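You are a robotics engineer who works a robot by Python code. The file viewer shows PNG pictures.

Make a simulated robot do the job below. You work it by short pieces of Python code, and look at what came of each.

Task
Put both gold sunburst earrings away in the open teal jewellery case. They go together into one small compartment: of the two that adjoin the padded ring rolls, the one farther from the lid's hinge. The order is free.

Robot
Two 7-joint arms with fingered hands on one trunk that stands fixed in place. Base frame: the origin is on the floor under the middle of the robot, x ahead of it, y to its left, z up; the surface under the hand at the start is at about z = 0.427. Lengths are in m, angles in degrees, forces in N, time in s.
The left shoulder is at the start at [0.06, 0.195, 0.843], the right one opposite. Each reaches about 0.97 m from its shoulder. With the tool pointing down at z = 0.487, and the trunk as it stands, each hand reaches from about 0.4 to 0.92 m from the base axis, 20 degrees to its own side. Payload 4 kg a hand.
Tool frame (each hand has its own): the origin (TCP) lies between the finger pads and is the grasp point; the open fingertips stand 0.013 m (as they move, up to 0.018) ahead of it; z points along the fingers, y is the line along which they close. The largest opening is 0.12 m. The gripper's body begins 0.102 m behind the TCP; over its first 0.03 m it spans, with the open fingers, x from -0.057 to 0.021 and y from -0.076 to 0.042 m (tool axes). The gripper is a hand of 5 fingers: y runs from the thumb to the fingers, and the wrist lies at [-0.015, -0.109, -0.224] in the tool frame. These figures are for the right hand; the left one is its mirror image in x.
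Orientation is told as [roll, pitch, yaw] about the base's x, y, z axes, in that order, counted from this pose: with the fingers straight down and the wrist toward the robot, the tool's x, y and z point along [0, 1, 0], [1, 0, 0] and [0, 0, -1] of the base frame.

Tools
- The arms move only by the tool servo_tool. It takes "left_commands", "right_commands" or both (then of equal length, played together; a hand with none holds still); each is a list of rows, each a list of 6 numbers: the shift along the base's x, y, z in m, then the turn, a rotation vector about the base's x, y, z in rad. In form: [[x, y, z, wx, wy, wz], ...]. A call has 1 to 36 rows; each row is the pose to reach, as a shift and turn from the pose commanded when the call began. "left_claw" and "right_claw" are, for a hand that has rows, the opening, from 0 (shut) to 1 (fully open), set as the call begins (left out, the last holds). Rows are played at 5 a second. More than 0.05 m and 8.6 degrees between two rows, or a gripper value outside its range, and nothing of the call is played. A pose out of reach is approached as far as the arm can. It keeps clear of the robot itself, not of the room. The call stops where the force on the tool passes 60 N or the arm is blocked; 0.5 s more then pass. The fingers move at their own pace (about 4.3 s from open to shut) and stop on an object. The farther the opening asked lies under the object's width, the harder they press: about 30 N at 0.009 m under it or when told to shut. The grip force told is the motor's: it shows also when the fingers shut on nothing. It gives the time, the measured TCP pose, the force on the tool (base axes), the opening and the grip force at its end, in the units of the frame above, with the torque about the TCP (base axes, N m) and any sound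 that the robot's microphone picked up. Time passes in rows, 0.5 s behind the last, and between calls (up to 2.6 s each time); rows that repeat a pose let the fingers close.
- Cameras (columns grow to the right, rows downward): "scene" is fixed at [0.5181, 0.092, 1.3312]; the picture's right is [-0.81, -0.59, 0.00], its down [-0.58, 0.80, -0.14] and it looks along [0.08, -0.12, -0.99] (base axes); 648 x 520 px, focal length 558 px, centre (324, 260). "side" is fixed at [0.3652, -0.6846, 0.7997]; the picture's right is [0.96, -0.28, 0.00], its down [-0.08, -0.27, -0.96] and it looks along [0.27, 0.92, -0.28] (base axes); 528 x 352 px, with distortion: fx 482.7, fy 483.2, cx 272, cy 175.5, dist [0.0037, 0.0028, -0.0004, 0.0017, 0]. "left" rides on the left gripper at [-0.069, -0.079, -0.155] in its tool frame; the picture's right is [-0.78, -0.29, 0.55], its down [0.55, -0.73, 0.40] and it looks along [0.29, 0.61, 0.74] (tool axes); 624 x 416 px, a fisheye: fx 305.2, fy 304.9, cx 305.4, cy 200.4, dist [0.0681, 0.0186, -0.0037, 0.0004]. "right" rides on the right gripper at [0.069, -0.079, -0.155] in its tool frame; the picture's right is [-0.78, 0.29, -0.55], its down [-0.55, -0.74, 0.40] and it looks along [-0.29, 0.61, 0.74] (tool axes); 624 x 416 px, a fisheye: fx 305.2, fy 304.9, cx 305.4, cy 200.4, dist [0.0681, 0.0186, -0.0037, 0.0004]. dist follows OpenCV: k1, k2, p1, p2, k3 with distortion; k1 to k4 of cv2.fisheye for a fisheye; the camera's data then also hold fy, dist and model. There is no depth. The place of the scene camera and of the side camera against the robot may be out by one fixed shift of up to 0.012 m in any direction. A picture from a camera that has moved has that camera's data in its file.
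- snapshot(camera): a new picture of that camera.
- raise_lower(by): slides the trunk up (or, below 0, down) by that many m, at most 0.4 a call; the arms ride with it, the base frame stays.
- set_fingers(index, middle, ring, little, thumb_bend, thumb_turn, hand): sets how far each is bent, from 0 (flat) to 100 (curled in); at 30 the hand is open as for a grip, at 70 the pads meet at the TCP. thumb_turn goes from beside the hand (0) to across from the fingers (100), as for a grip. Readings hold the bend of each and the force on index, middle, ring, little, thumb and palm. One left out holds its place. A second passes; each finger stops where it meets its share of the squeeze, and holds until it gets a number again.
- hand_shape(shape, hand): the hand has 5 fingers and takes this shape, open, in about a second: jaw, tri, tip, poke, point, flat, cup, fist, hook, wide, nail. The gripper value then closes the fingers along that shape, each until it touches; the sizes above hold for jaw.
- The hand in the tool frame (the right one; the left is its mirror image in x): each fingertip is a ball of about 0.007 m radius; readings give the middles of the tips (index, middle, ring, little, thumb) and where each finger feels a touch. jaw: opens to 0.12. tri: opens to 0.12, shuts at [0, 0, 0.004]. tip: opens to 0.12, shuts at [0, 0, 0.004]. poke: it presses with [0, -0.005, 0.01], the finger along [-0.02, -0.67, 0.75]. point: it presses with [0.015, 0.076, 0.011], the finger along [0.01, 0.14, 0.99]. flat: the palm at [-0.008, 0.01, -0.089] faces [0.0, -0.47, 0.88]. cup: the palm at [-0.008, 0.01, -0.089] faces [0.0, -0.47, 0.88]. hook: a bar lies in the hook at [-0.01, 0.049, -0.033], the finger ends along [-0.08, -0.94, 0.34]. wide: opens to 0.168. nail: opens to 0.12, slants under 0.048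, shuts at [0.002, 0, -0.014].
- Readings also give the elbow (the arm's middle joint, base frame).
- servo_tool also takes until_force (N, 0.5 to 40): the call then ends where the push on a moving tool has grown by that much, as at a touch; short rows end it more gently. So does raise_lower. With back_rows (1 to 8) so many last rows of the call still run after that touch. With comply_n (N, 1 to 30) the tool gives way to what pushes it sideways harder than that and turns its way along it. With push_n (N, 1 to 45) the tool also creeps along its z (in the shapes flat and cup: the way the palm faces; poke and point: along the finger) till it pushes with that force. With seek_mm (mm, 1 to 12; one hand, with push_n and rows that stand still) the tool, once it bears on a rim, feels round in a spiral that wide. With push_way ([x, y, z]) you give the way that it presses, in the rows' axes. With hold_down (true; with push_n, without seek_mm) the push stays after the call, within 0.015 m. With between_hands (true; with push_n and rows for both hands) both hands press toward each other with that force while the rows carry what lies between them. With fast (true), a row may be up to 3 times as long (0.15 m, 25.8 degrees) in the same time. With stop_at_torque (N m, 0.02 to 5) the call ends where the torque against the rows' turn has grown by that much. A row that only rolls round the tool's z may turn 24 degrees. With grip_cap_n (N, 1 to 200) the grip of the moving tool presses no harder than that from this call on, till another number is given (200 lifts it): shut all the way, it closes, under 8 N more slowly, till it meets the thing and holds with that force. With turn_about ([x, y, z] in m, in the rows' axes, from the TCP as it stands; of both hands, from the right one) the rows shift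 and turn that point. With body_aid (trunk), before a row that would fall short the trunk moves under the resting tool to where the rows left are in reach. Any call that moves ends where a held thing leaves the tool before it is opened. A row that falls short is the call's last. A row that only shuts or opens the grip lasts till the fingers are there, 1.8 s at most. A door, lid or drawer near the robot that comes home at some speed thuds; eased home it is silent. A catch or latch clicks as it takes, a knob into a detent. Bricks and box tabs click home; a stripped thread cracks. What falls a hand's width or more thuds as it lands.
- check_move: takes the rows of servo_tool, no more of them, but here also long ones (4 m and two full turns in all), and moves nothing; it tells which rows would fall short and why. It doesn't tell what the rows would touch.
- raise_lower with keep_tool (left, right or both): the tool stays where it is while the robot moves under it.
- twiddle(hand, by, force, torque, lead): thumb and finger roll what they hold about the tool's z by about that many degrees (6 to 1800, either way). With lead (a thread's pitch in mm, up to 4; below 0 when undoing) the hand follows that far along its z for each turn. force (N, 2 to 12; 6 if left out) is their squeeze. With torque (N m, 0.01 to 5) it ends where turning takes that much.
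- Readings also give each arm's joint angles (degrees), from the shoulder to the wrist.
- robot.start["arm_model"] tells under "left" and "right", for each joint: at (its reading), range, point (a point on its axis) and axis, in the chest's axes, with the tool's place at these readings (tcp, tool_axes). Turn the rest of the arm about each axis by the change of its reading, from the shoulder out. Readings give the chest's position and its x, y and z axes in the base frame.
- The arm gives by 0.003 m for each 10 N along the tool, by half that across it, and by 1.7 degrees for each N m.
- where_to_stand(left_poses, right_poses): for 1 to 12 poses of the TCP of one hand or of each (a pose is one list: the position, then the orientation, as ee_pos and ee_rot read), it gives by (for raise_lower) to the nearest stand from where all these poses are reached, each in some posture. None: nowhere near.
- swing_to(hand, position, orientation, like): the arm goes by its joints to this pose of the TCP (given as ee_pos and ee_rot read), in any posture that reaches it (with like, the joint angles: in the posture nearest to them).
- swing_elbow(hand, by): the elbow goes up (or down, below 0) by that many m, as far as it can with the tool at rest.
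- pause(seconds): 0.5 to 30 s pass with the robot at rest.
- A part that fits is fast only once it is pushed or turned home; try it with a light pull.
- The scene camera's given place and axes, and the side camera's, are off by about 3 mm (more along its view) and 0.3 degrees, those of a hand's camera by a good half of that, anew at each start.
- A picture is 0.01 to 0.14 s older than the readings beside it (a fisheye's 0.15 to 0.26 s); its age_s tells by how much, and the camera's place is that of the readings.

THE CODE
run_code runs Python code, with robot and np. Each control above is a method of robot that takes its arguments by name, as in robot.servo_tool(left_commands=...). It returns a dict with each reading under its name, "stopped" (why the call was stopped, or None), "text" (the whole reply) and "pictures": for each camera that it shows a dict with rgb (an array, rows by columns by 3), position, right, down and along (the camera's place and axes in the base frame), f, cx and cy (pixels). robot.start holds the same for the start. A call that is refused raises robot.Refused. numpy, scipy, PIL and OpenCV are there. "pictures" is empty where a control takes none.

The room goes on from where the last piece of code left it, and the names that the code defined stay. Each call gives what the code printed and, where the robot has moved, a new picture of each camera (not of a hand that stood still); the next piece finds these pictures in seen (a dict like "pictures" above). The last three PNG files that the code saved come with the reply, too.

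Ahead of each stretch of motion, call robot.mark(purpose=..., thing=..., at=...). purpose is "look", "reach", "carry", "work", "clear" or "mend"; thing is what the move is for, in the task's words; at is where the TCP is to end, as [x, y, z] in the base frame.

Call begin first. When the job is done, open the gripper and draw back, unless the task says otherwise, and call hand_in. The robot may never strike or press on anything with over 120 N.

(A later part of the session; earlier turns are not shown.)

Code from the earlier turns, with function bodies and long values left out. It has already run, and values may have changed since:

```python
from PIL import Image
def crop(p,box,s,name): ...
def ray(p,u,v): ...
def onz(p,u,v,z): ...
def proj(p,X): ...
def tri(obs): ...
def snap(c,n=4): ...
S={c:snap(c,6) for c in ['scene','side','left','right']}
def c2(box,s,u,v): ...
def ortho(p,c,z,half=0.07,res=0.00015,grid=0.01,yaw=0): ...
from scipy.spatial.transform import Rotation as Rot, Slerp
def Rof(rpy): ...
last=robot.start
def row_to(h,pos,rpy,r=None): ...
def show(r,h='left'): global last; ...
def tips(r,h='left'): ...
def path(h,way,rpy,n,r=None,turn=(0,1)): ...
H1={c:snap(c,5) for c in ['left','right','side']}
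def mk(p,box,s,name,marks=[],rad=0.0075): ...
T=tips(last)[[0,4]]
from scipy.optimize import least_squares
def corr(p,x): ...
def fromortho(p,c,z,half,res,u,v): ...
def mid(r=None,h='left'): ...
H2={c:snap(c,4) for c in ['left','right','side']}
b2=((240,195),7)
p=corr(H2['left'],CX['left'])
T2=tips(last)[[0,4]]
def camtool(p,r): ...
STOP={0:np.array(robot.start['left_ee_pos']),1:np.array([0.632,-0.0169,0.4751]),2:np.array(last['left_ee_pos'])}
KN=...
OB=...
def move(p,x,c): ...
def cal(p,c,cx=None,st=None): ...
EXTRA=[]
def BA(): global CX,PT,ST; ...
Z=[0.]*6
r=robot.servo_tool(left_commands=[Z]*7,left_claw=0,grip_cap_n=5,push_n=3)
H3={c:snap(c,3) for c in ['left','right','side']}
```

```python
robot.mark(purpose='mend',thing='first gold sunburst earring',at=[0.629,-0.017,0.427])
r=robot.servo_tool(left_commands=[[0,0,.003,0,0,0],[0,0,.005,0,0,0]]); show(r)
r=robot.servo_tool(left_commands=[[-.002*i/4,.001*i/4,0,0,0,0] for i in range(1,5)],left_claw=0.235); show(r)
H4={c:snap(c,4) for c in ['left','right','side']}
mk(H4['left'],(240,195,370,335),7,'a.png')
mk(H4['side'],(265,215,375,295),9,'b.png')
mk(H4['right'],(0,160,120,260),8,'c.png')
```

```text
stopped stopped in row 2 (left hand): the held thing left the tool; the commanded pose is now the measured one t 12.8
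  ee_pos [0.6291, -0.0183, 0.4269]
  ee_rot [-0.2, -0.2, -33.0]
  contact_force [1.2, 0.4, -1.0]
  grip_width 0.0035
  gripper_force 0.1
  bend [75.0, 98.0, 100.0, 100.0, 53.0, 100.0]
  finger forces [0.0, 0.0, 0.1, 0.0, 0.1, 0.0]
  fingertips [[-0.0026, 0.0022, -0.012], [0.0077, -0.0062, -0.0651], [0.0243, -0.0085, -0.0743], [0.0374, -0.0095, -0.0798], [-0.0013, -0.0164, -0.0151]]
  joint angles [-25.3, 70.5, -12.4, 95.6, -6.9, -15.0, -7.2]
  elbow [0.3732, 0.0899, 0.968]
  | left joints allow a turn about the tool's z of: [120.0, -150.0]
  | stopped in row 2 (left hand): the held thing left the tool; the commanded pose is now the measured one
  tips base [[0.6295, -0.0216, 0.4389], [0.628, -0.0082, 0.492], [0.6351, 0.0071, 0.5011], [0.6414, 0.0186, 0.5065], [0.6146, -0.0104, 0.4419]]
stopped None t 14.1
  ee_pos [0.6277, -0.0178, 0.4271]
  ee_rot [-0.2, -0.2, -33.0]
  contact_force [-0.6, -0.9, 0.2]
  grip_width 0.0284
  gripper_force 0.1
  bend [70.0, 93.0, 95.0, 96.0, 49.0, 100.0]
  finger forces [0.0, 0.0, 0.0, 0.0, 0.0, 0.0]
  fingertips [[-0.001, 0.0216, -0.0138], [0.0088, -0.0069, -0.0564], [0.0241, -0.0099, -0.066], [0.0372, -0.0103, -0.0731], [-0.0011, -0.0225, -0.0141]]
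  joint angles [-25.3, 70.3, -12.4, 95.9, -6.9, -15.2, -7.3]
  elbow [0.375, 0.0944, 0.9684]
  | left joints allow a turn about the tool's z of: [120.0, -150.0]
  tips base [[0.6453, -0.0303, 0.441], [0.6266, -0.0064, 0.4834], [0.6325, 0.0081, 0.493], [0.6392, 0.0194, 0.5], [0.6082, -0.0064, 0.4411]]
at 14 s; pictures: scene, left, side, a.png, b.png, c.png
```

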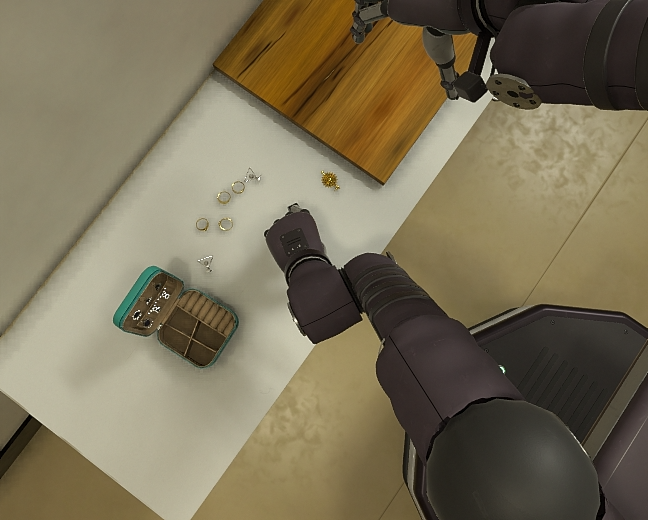

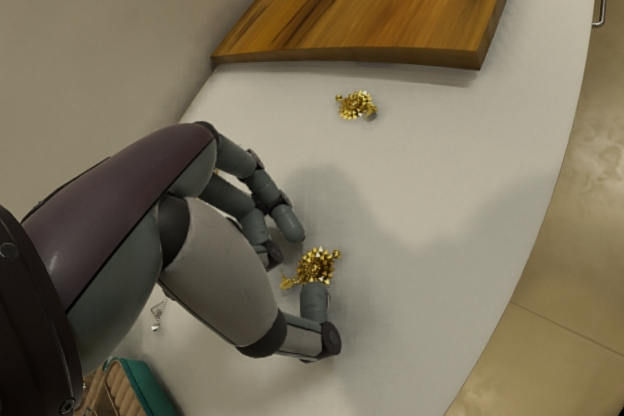

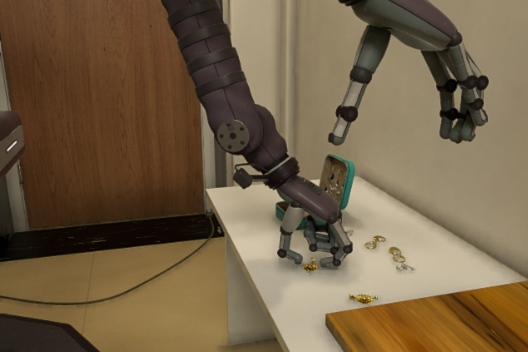

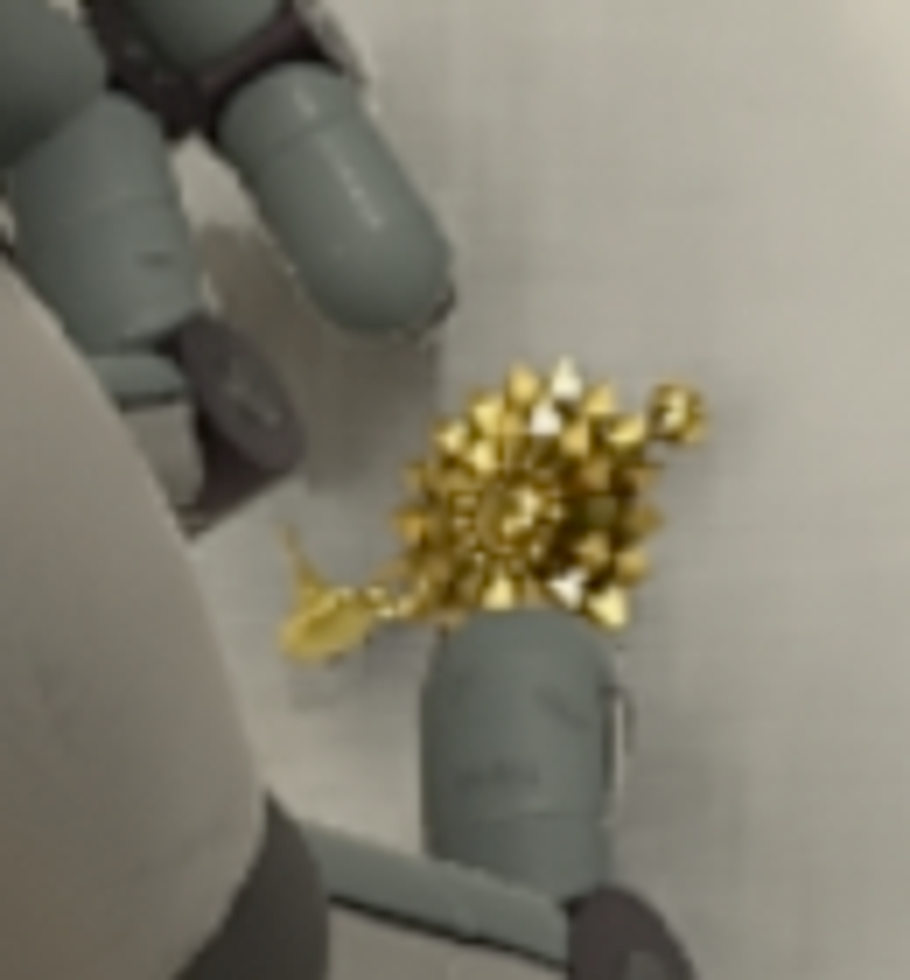

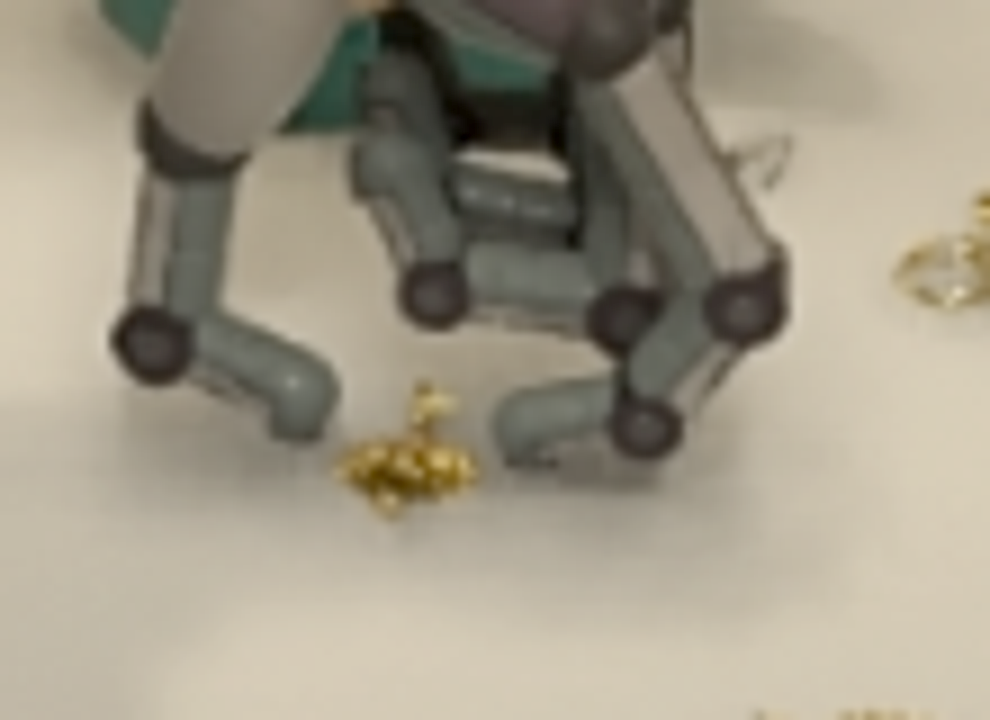

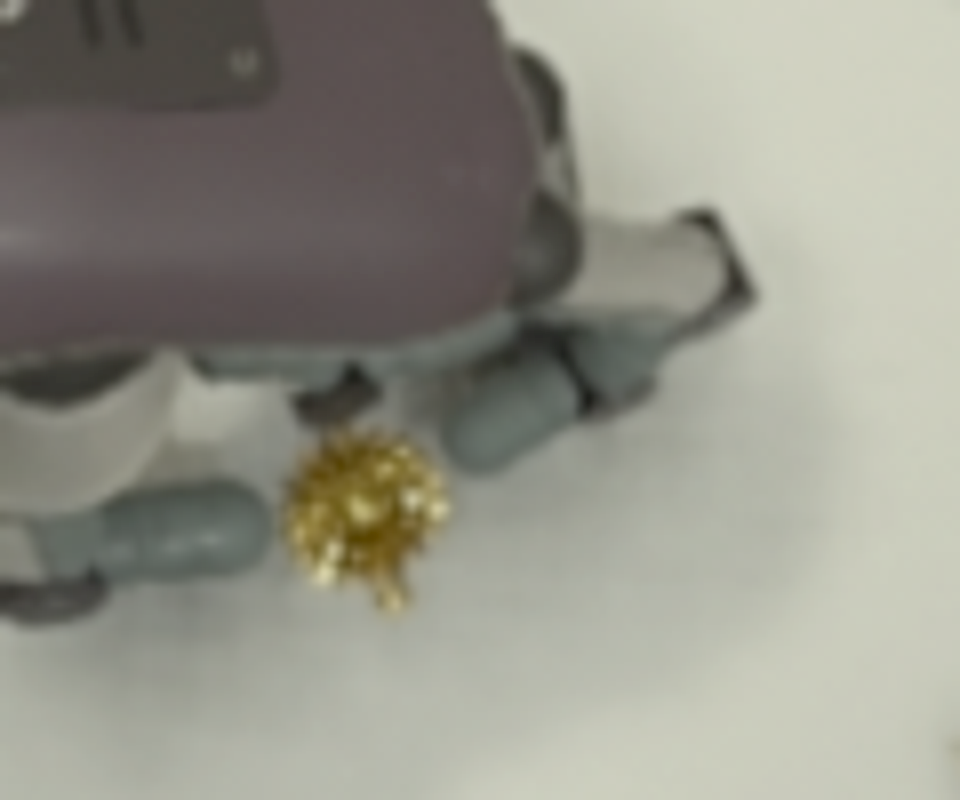

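```python
pr=cal(H4['right'],'right'); ps=cal(H4['side'],'side'); pl=cal(H4['left'],'left')
rb2=((0,160),8); sb2=((265,215),9)
def t2(a,b): return tri([(pr,*c2(*rb2,*a)),(ps,*c2(*sb2,*b))])
E,e=t2((367,508),(408,472)); I,ei=t2((483,437),(528,428)); Th,et=t2((222,528),(298,396)); Bl,_=t2((393,597),(391,500))
print(E,e,I,ei,Th,et,Bl)
R=Rof(last['left_ee_rot']); print('earring - mid in tool',R.T@(E-(I+Th)/2))
for z in (.427,.4285,.430):
    X=onz(pl,*c2(*b2,527,521),z); print(z,X, R.T@(X-mid()))
print(camtool(H4['left'],last))
```

```text
[ 0.62712052 -0.01821662  0.42804065] [0.0002, 0.0002] [ 0.64513527 -0.03010036  0.44003452] [0.0, 0.0] [ 0.60953378 -0.00626658  0.43998948] [0.0002, 0.0002] [ 0.61810303 -0.03190441  0.43052988]
earring - mid in tool [-0.00010257 -0.00020321  0.01197115]
0.427 [ 0.62775678 -0.01646274  0.427     ] [ 0.00220279 -0.00023105  0.0140436 ]
0.4285 [ 0.6267335  -0.01661103  0.4285    ] [ 0.00151585 -0.00100324  0.01254328]
0.43 [ 0.62571021 -0.01675932  0.43      ] [ 0.00082892 -0.00177544  0.01104297]
(array([-0.0691, -0.0795, -0.1549]), array([0.2861, 0.6132, 0.7365]), array([-0.7838, -0.2923,  0.5479]))
at 14 s; pictures: none, as the robot has not moved
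```

```python
robot.mark(purpose='reach',thing='first gold sunburst earring',at=[0.628,-0.0175,0.420])
r=robot.servo_tool(left_commands=[[.0003,.0004,0,0,0,0]]*8,push_n=4); show(r)
ff=r['left_finger forces']
if ff[0]>.5 and ff[4]>.5:
    r=robot.servo_tool(left_commands=[Z]*5,left_claw=0.125,grip_cap_n=5,push_n=4); show(r)
H5={c:snap(c,3) for c in ['left','right','side']}
mk(H5['left'],(240,195,370,335),7,'a.png')
mk(H5['side'],(265,215,375,295),9,'b.png')
mk(H5['right'],(0,160,120,260),8,'c.png')
```

```text
stopped None t 16.4
  ee_pos [0.6294, -0.0169, 0.4209]
  ee_rot [-0.2, -0.3, -33.0]
  contact_force [-1.5, -0.9, 4.5]
  grip_width 0.0283
  gripper_force 0.0
  bend [70.0, 93.0, 95.0, 96.0, 49.0, 100.0]
  finger forces [2.0, 0.0, 0.1, 0.1, 2.9, 0.1]
  fingertips [[-0.0008, 0.0212, -0.0135], [0.0088, -0.0069, -0.0564], [0.0241, -0.0099, -0.066], [0.0372, -0.0103, -0.0731], [0.0003, -0.0221, -0.0144]]
  joint angles [-24.9, 71.1, -12.3, 95.4, -7.0, -15.6, -7.4]
  elbow [0.3742, 0.0919, 0.9654]
  | left_touch: [[-0.0046, 0.0168, -0.0053], -, -, -, [0.0021, -0.0177, -0.0072]]
  | left joints allow a turn about the tool's z of: [120.0, -150.0]
  tips base [[0.6467, -0.029, 0.4345], [0.6283, -0.0054, 0.4772], [0.6341, 0.0091, 0.4868], [0.6408, 0.0203, 0.4938], [0.611, -0.0045, 0.4352]]
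stopped None t 18.6
  ee_pos [0.6302, -0.0174, 0.4214]
  ee_rot [-0.2, -0.3, -33.0]
  contact_force [-0.4, 0.8, 4.3]
  grip_width 0.0149
  gripper_force 1.2
  bend [73.0, 96.0, 98.0, 99.0, 53.0, 100.0]
  finger forces [0.9, 0.0, 0.1, 0.0, 3.2, 0.1]
  fingertips [[-0.0021, 0.0129, -0.014], [0.0087, -0.0065, -0.0611], [0.0242, -0.0098, -0.0714], [0.0375, -0.0103, -0.0781], [-0.0017, -0.0151, -0.0157]]
  joint angles [-24.9, 71.0, -12.3, 95.4, -7.1, -15.4, -7.4]
  elbow [0.3751, 0.0934, 0.9648]
  | left_touch: [[-0.0011, 0.0081, -0.0079], -, -, -, [-0.0012, -0.0089, -0.0082]]
  | left joints allow a turn about the tool's z of: [120.0, -150.0]
  tips base [[0.6398, -0.0261, 0.4355], [0.6293, -0.0062, 0.4824], [0.635, 0.0086, 0.4927], [0.6418, 0.0201, 0.4993], [0.6166, -0.0105, 0.437]]
at 19 s; pictures: scene, left, side, a.png, b.png, c.png
```

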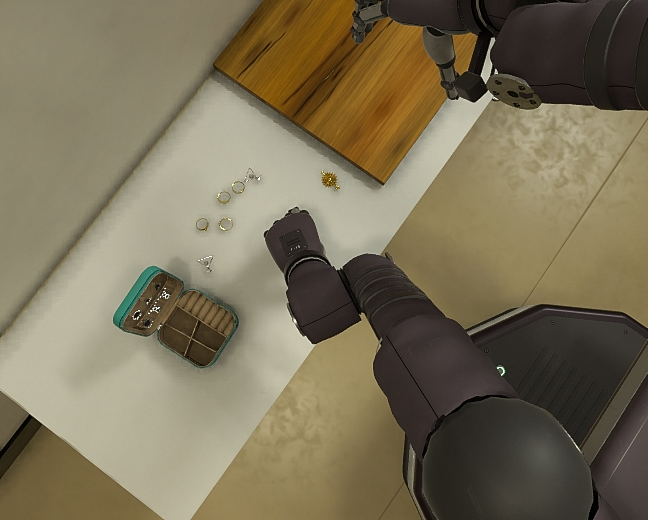

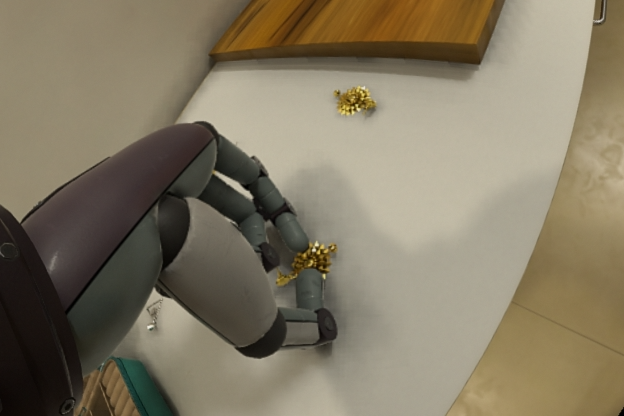

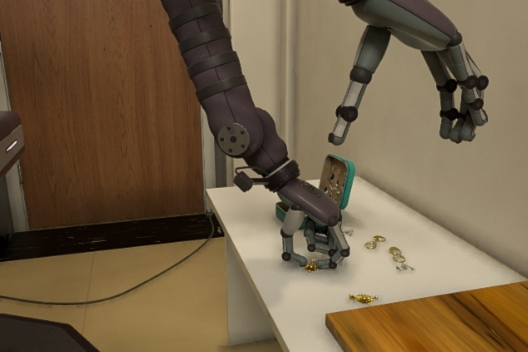

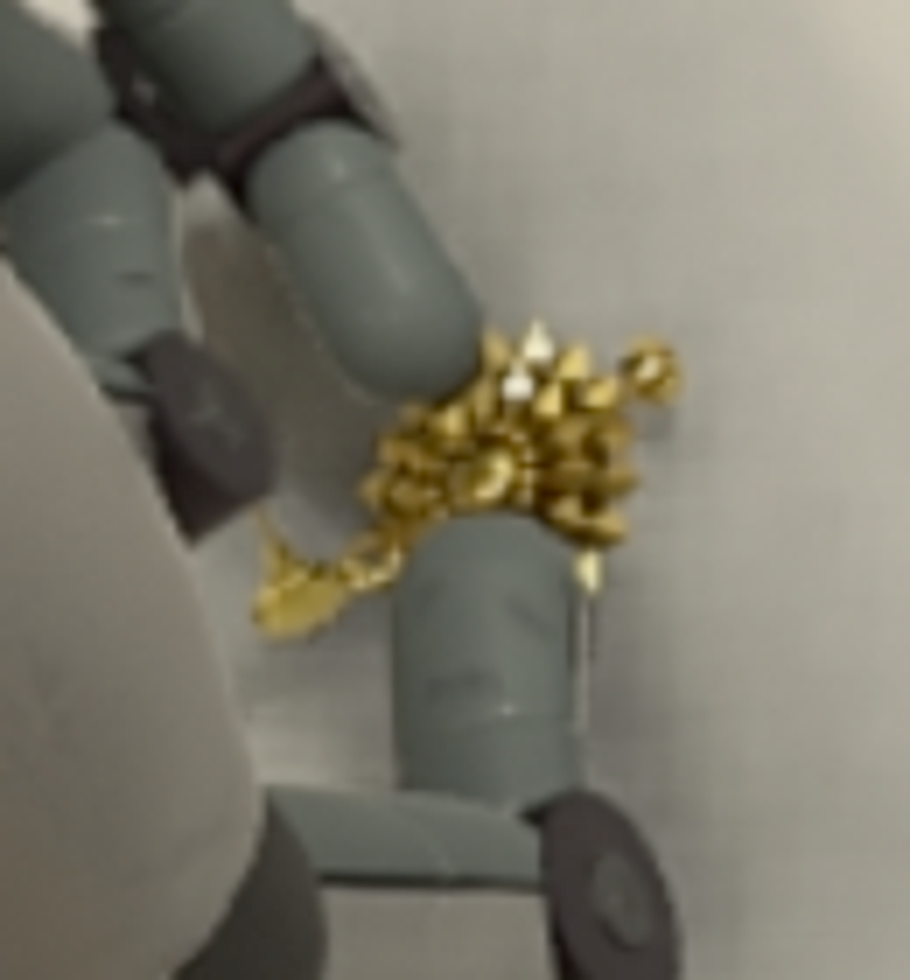

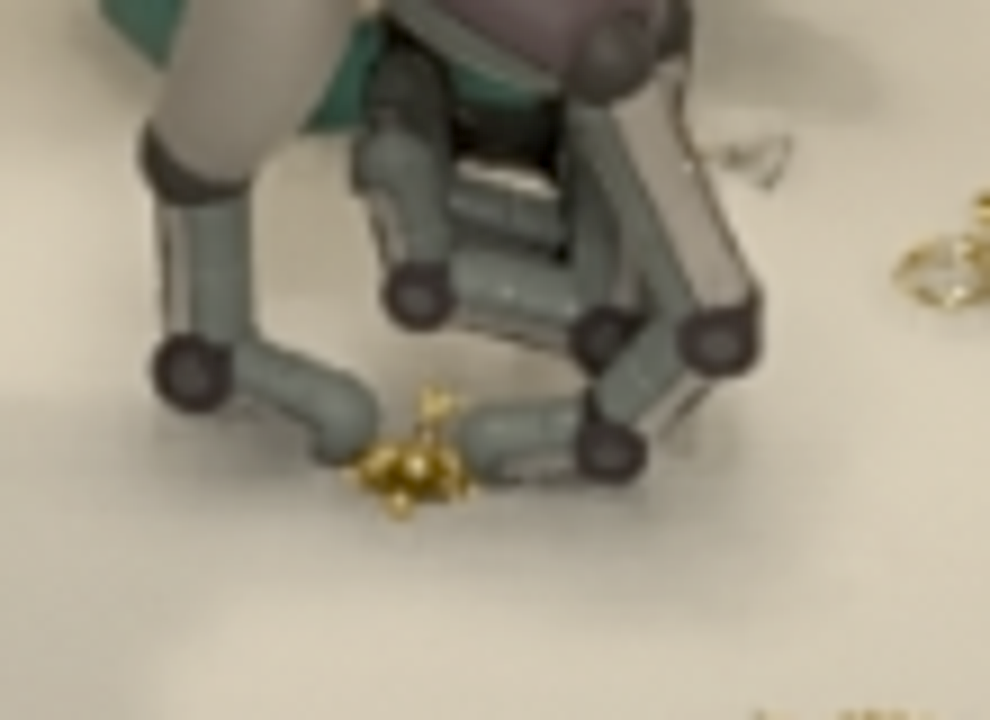

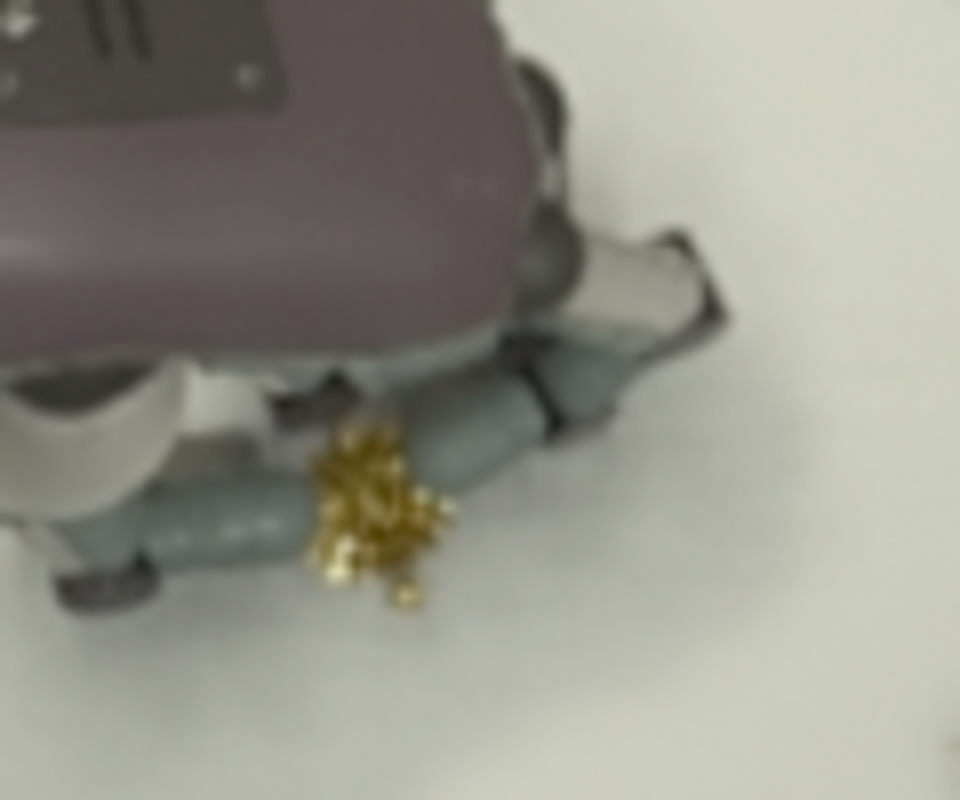

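```python
robot.mark(purpose='mend',thing='first gold sunburst earring',at=[0.629,-0.017,0.437])
r=robot.servo_tool(left_commands=[[0,0,.008,0,0,0],[0,0,.016,0,0,0]]); show(r)
H6={c:snap(c,4) for c in ['left','right','side']}
mk(H6['left'],(250,205,380,345),7,'a.png')
mk(H6['side'],(265,215,375,295),9,'b.png')
mk(H6['right'],(0,160,120,260),8,'c.png')
for poses in [[((.63,-.017,.44),(0,0,57)),((.63,-.017,.42),(0,0,57)),((.63,-.017,.5),(0,0,57)),((.669,.189,.5),(0,0,5)),((.669,.189,.455),(0,0,5)),((.669,.189,.5),(0,0,5)),((.667,-.133,.5),(0,0,-11)),((.667,-.133,.42),(0,0,-11))]]:
    print(robot.check_move(left_commands=[row_to('left',*p) for p in poses])['text'])
```

```text
stopped stopped in row 2 (left hand): the held thing left the tool; the commanded pose is now the measured one t 19.8
  ee_pos [0.6285, -0.0173, 0.4358]
  ee_rot [-0.2, -0.3, -33.0]
  contact_force [0.0, -1.0, 0.2]
  grip_width 0.0146
  gripper_force 0.0
  bend [72.0, 94.0, 95.0, 96.0, 53.0, 100.0]
  finger forces [0.1, 0.0, 0.0, 0.0, 0.1, 0.0]
  fingertips [[-0.0021, 0.0152, -0.0136], [0.0085, -0.0068, -0.0592], [0.0245, -0.0101, -0.0662], [0.0368, -0.0097, -0.073], [-0.0011, -0.015, -0.0139]]
  joint angles [-25.6, 69.0, -12.5, 96.8, -6.8, -14.8, -7.4]
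  elbow [0.3733, 0.0942, 0.9772]
  | left joints allow a turn about the tool's z of: [120.0, -150.0]
  | stopped in row 2 (left hand): the held thing left the tool; the commanded pose is now the measured one
  tips base [[0.6401, -0.0273, 0.4495], [0.6273, -0.0061, 0.4949], [0.6332, 0.0091, 0.5019], [0.6402, 0.0193, 0.5086], [0.6153, -0.01, 0.4496]]
every row is in reach
left fingertips at the last pose, as now bent (base frame): [[0.681, -0.138, 0.433], [0.661, -0.124, 0.479], [0.661, -0.107, 0.486], [0.664, -0.095, 0.493], [0.652, -0.131, 0.434]]
at 20 s; pictures: scene, left, side, a.png, b.png, c.png
```

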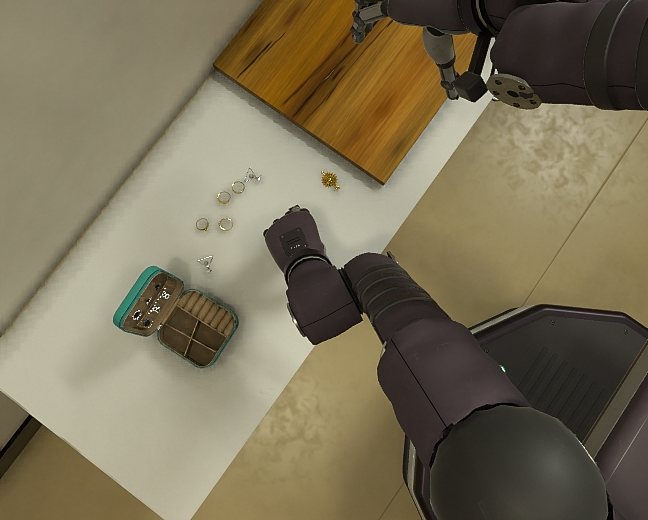

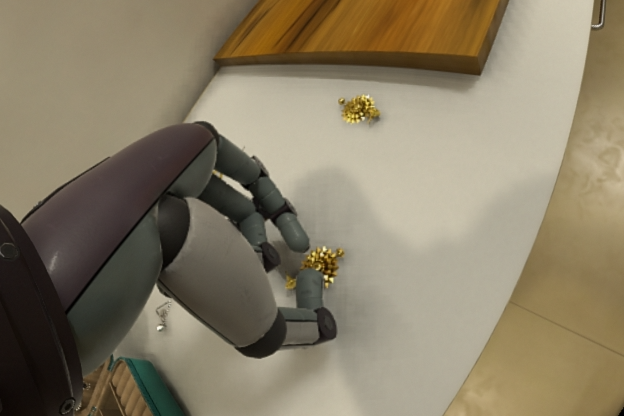

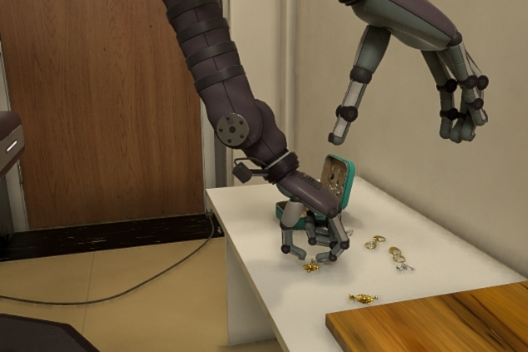

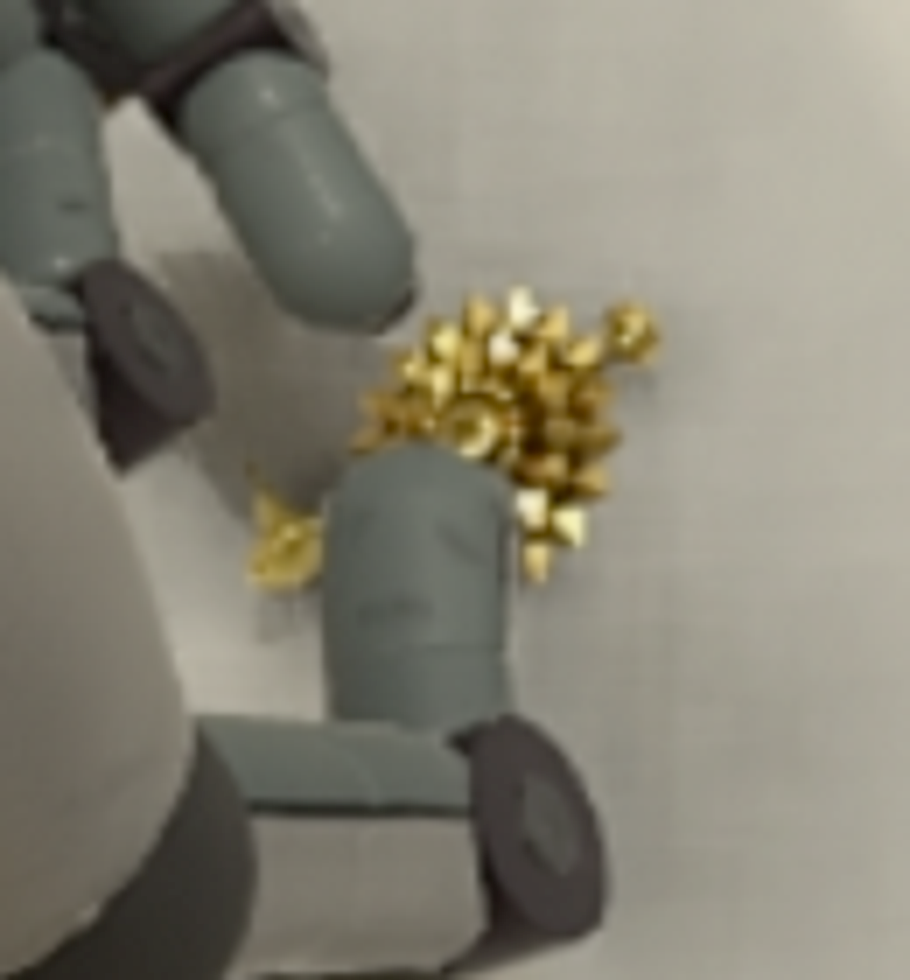

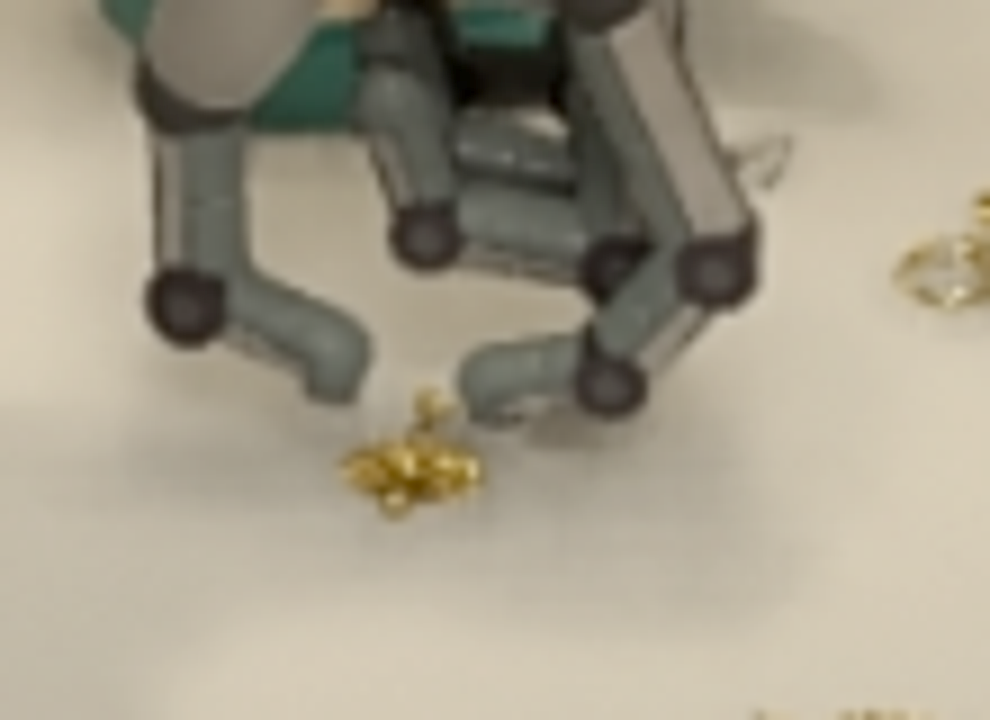

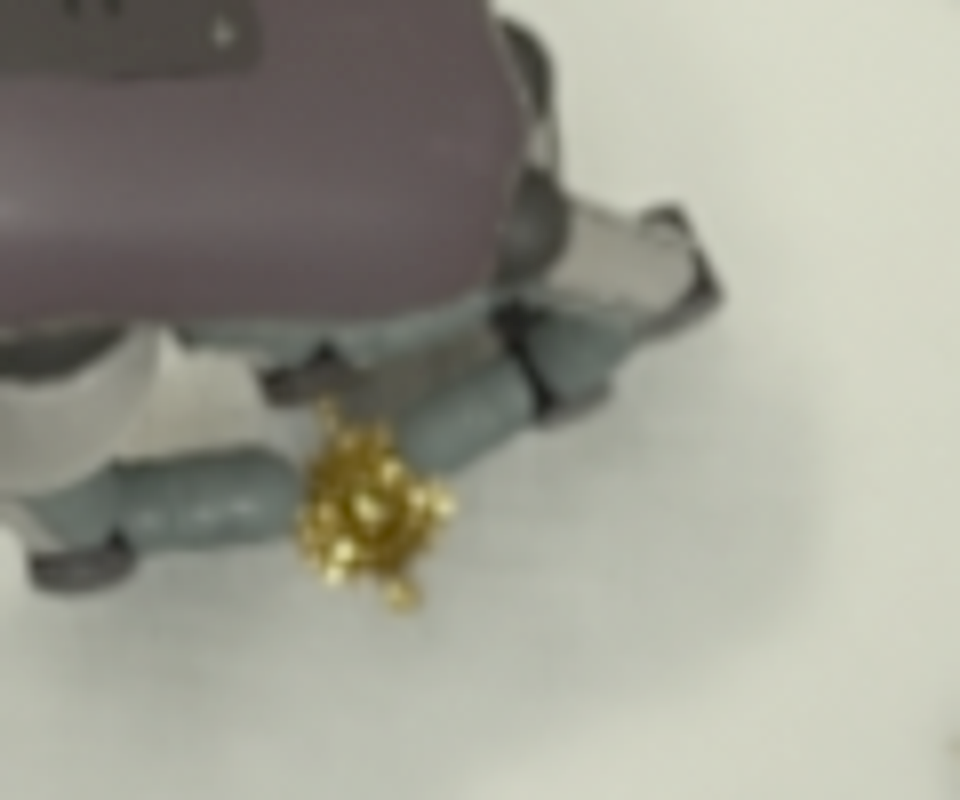

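```python
pl=cal(H6['left'],'left'); b3=((250,205),7)
ball=onz(pl,*c2(*b3,632,330),.4297); stud=onz(pl,*c2(*b3,288,550),.4313)
ps=cal(H6['side'],'side'); pr=cal(H6['right'],'right')
b_2=t2((402,596),(396,502))[0]; c_2=t2((375,506),(412,472))[0]
print(ball,stud,b_2,c_2,np.degrees(np.arctan2(*(stud-ball)[[1,0]])))
M=(ball+stud)/2+0.5*(b_2-ball); print(M)
yaw=57.5; R=Rof((0,0,yaw))
goal=np.array([M[0],M[1],0.435])-R@np.array([0,-.0008,0])
robot.mark(purpose='reach',thing='first gold sunburst earring',at=[round(goal[0],4),round(goal[1],4),0.421])
rows=path('left',[goal+[0,0,.012],goal],(0,0,yaw),17)
r=robot.servo_tool(left_commands=rows,left_claw=0.39); show(r)
H7={c:snap(c,4) for c in ['left','right','side']}
mk(H7['left'],(240,195,380,345),7,'a.png')
mk(H7['side'],(265,215,375,295),9,'b.png')
mk(H7['right'],(0,160,120,260),8,'c.png')
```

```text
[ 0.62078484 -0.03390413  0.4297    ] [ 0.64000391 -0.00048533  0.4313    ] [ 0.6189066  -0.03282535  0.4304776 ] [ 0.62786365 -0.01900439  0.42832489] 60.09689412921834
[ 0.62945525 -0.01665534  0.4308888 ]
stopped None t 23.7
  ee_pos [0.6303, -0.0163, 0.4356]
  ee_rot [0.2, 0.0, 57.5]
  contact_force [0.5, 0.4, -0.7]
  grip_width 0.0465
  gripper_force 0.1
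  bend [61.0, 93.0, 95.0, 96.0, 43.0, 100.0]
  finger forces [0.0, 0.0, 0.1, 0.0, 0.0, 0.0]
  fingertips [[-0.0006, 0.031, -0.0147], [0.0081, -0.0062, -0.056], [0.0245, -0.0101, -0.0662], [0.0368, -0.011, -0.0735], [0.0, -0.0314, -0.014]]
  joint angles [-63.7, 108.7, -61.4, 70.2, 28.7, 43.2, 88.9]
  elbow [0.2362, -0.1113, 0.8154]
  | left joints allow a turn about the tool's z of: [110.0, -60.0]
  tips base [[0.6475, 0.0095, 0.4503], [0.6203, -0.0173, 0.4916], [0.6044, -0.0118, 0.5019], [0.5936, -0.0059, 0.5092], [0.6135, -0.0428, 0.4496]]
at 24 s; pictures: scene, left, side, a.png, b.png, c.png
```

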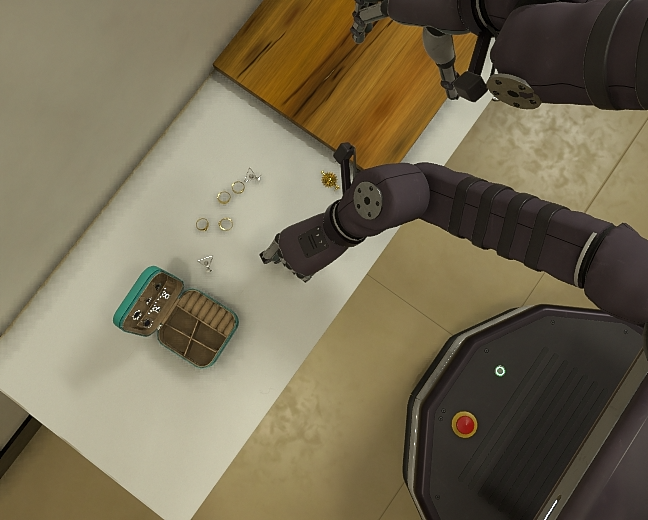

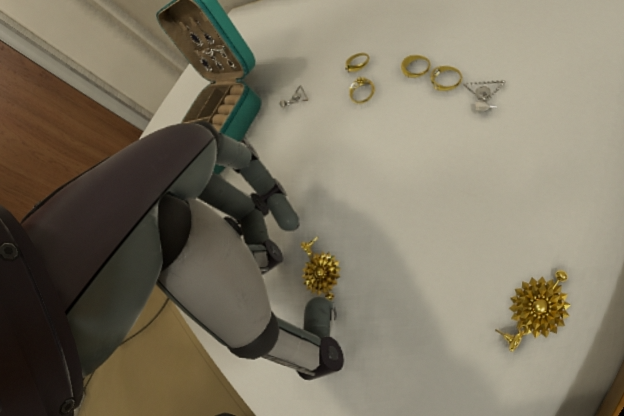

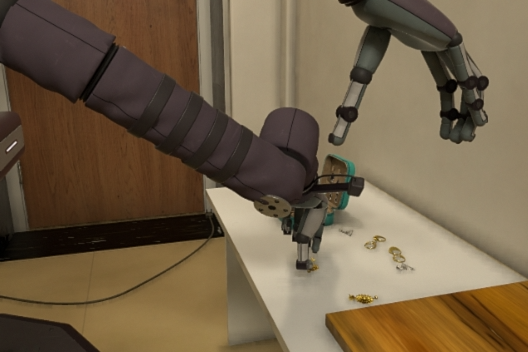

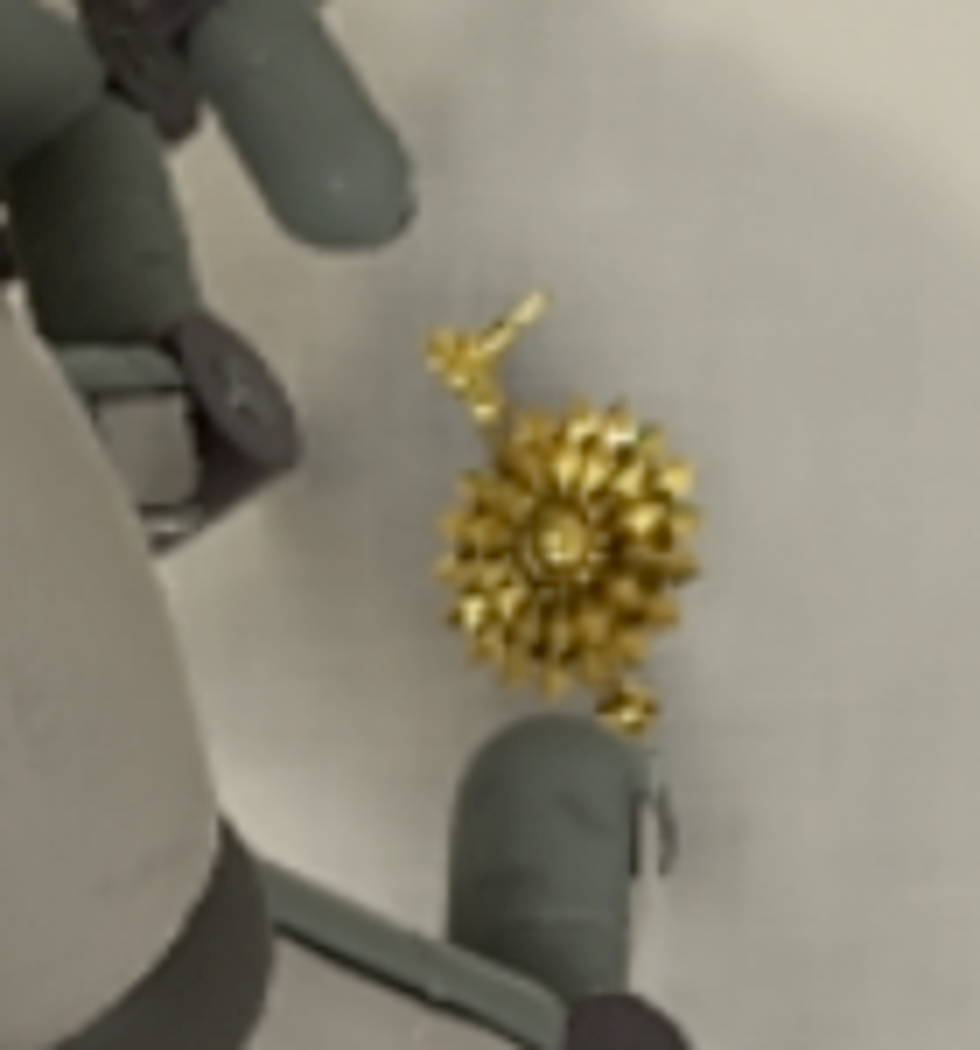

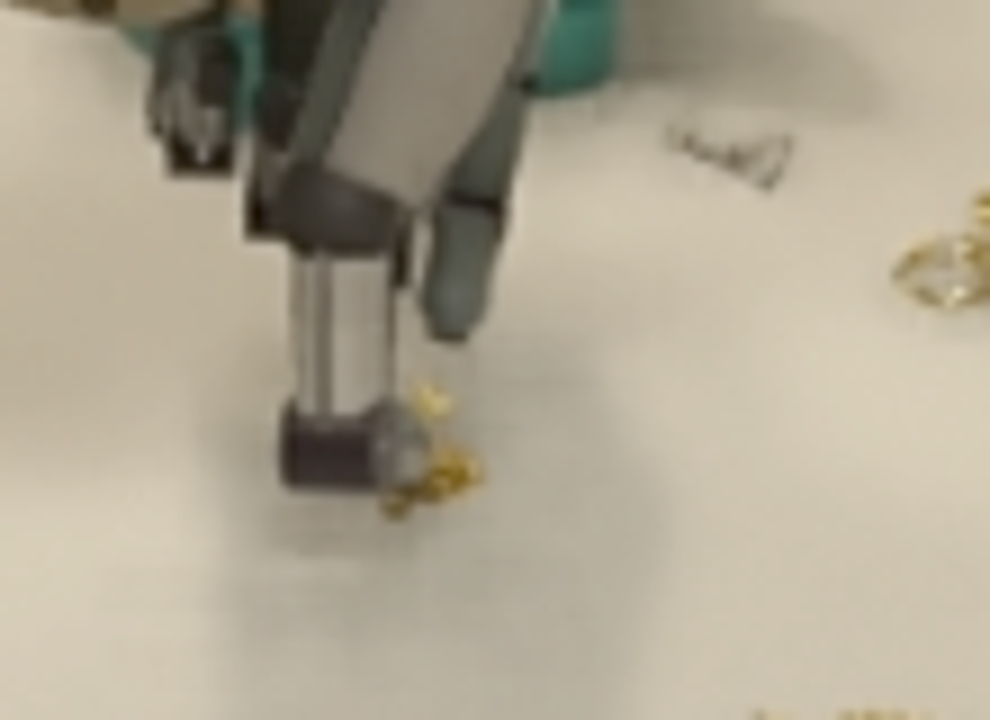

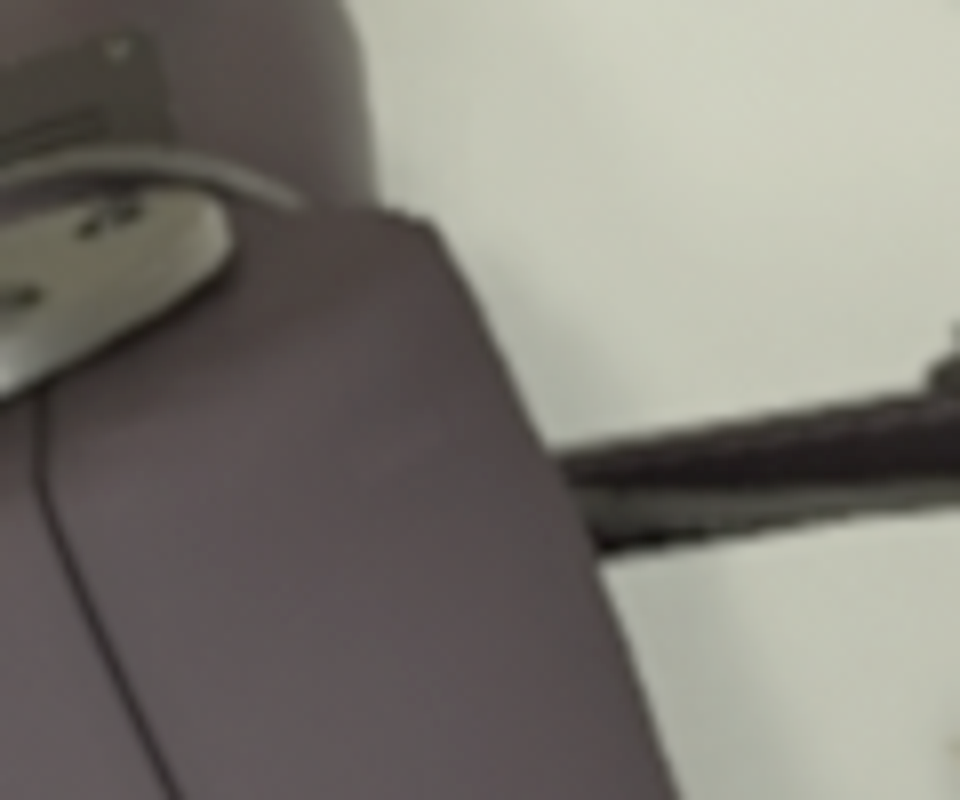

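```python
mk(H7['left'],(485,260,585,360),10,'a.png')
mk(H7['left'],(140,0,320,150),6,'b.png')
pl=cal(H7['left'],'left')
Image.fromarray(np.hstack([ortho(pl,q,.4305,half=.03,res=.0001) for q in [(.63,-.016),(.668,-.132)]])).save('c.png')
```

```text
at 24 s; pictures: a.png, b.png, c.png
```

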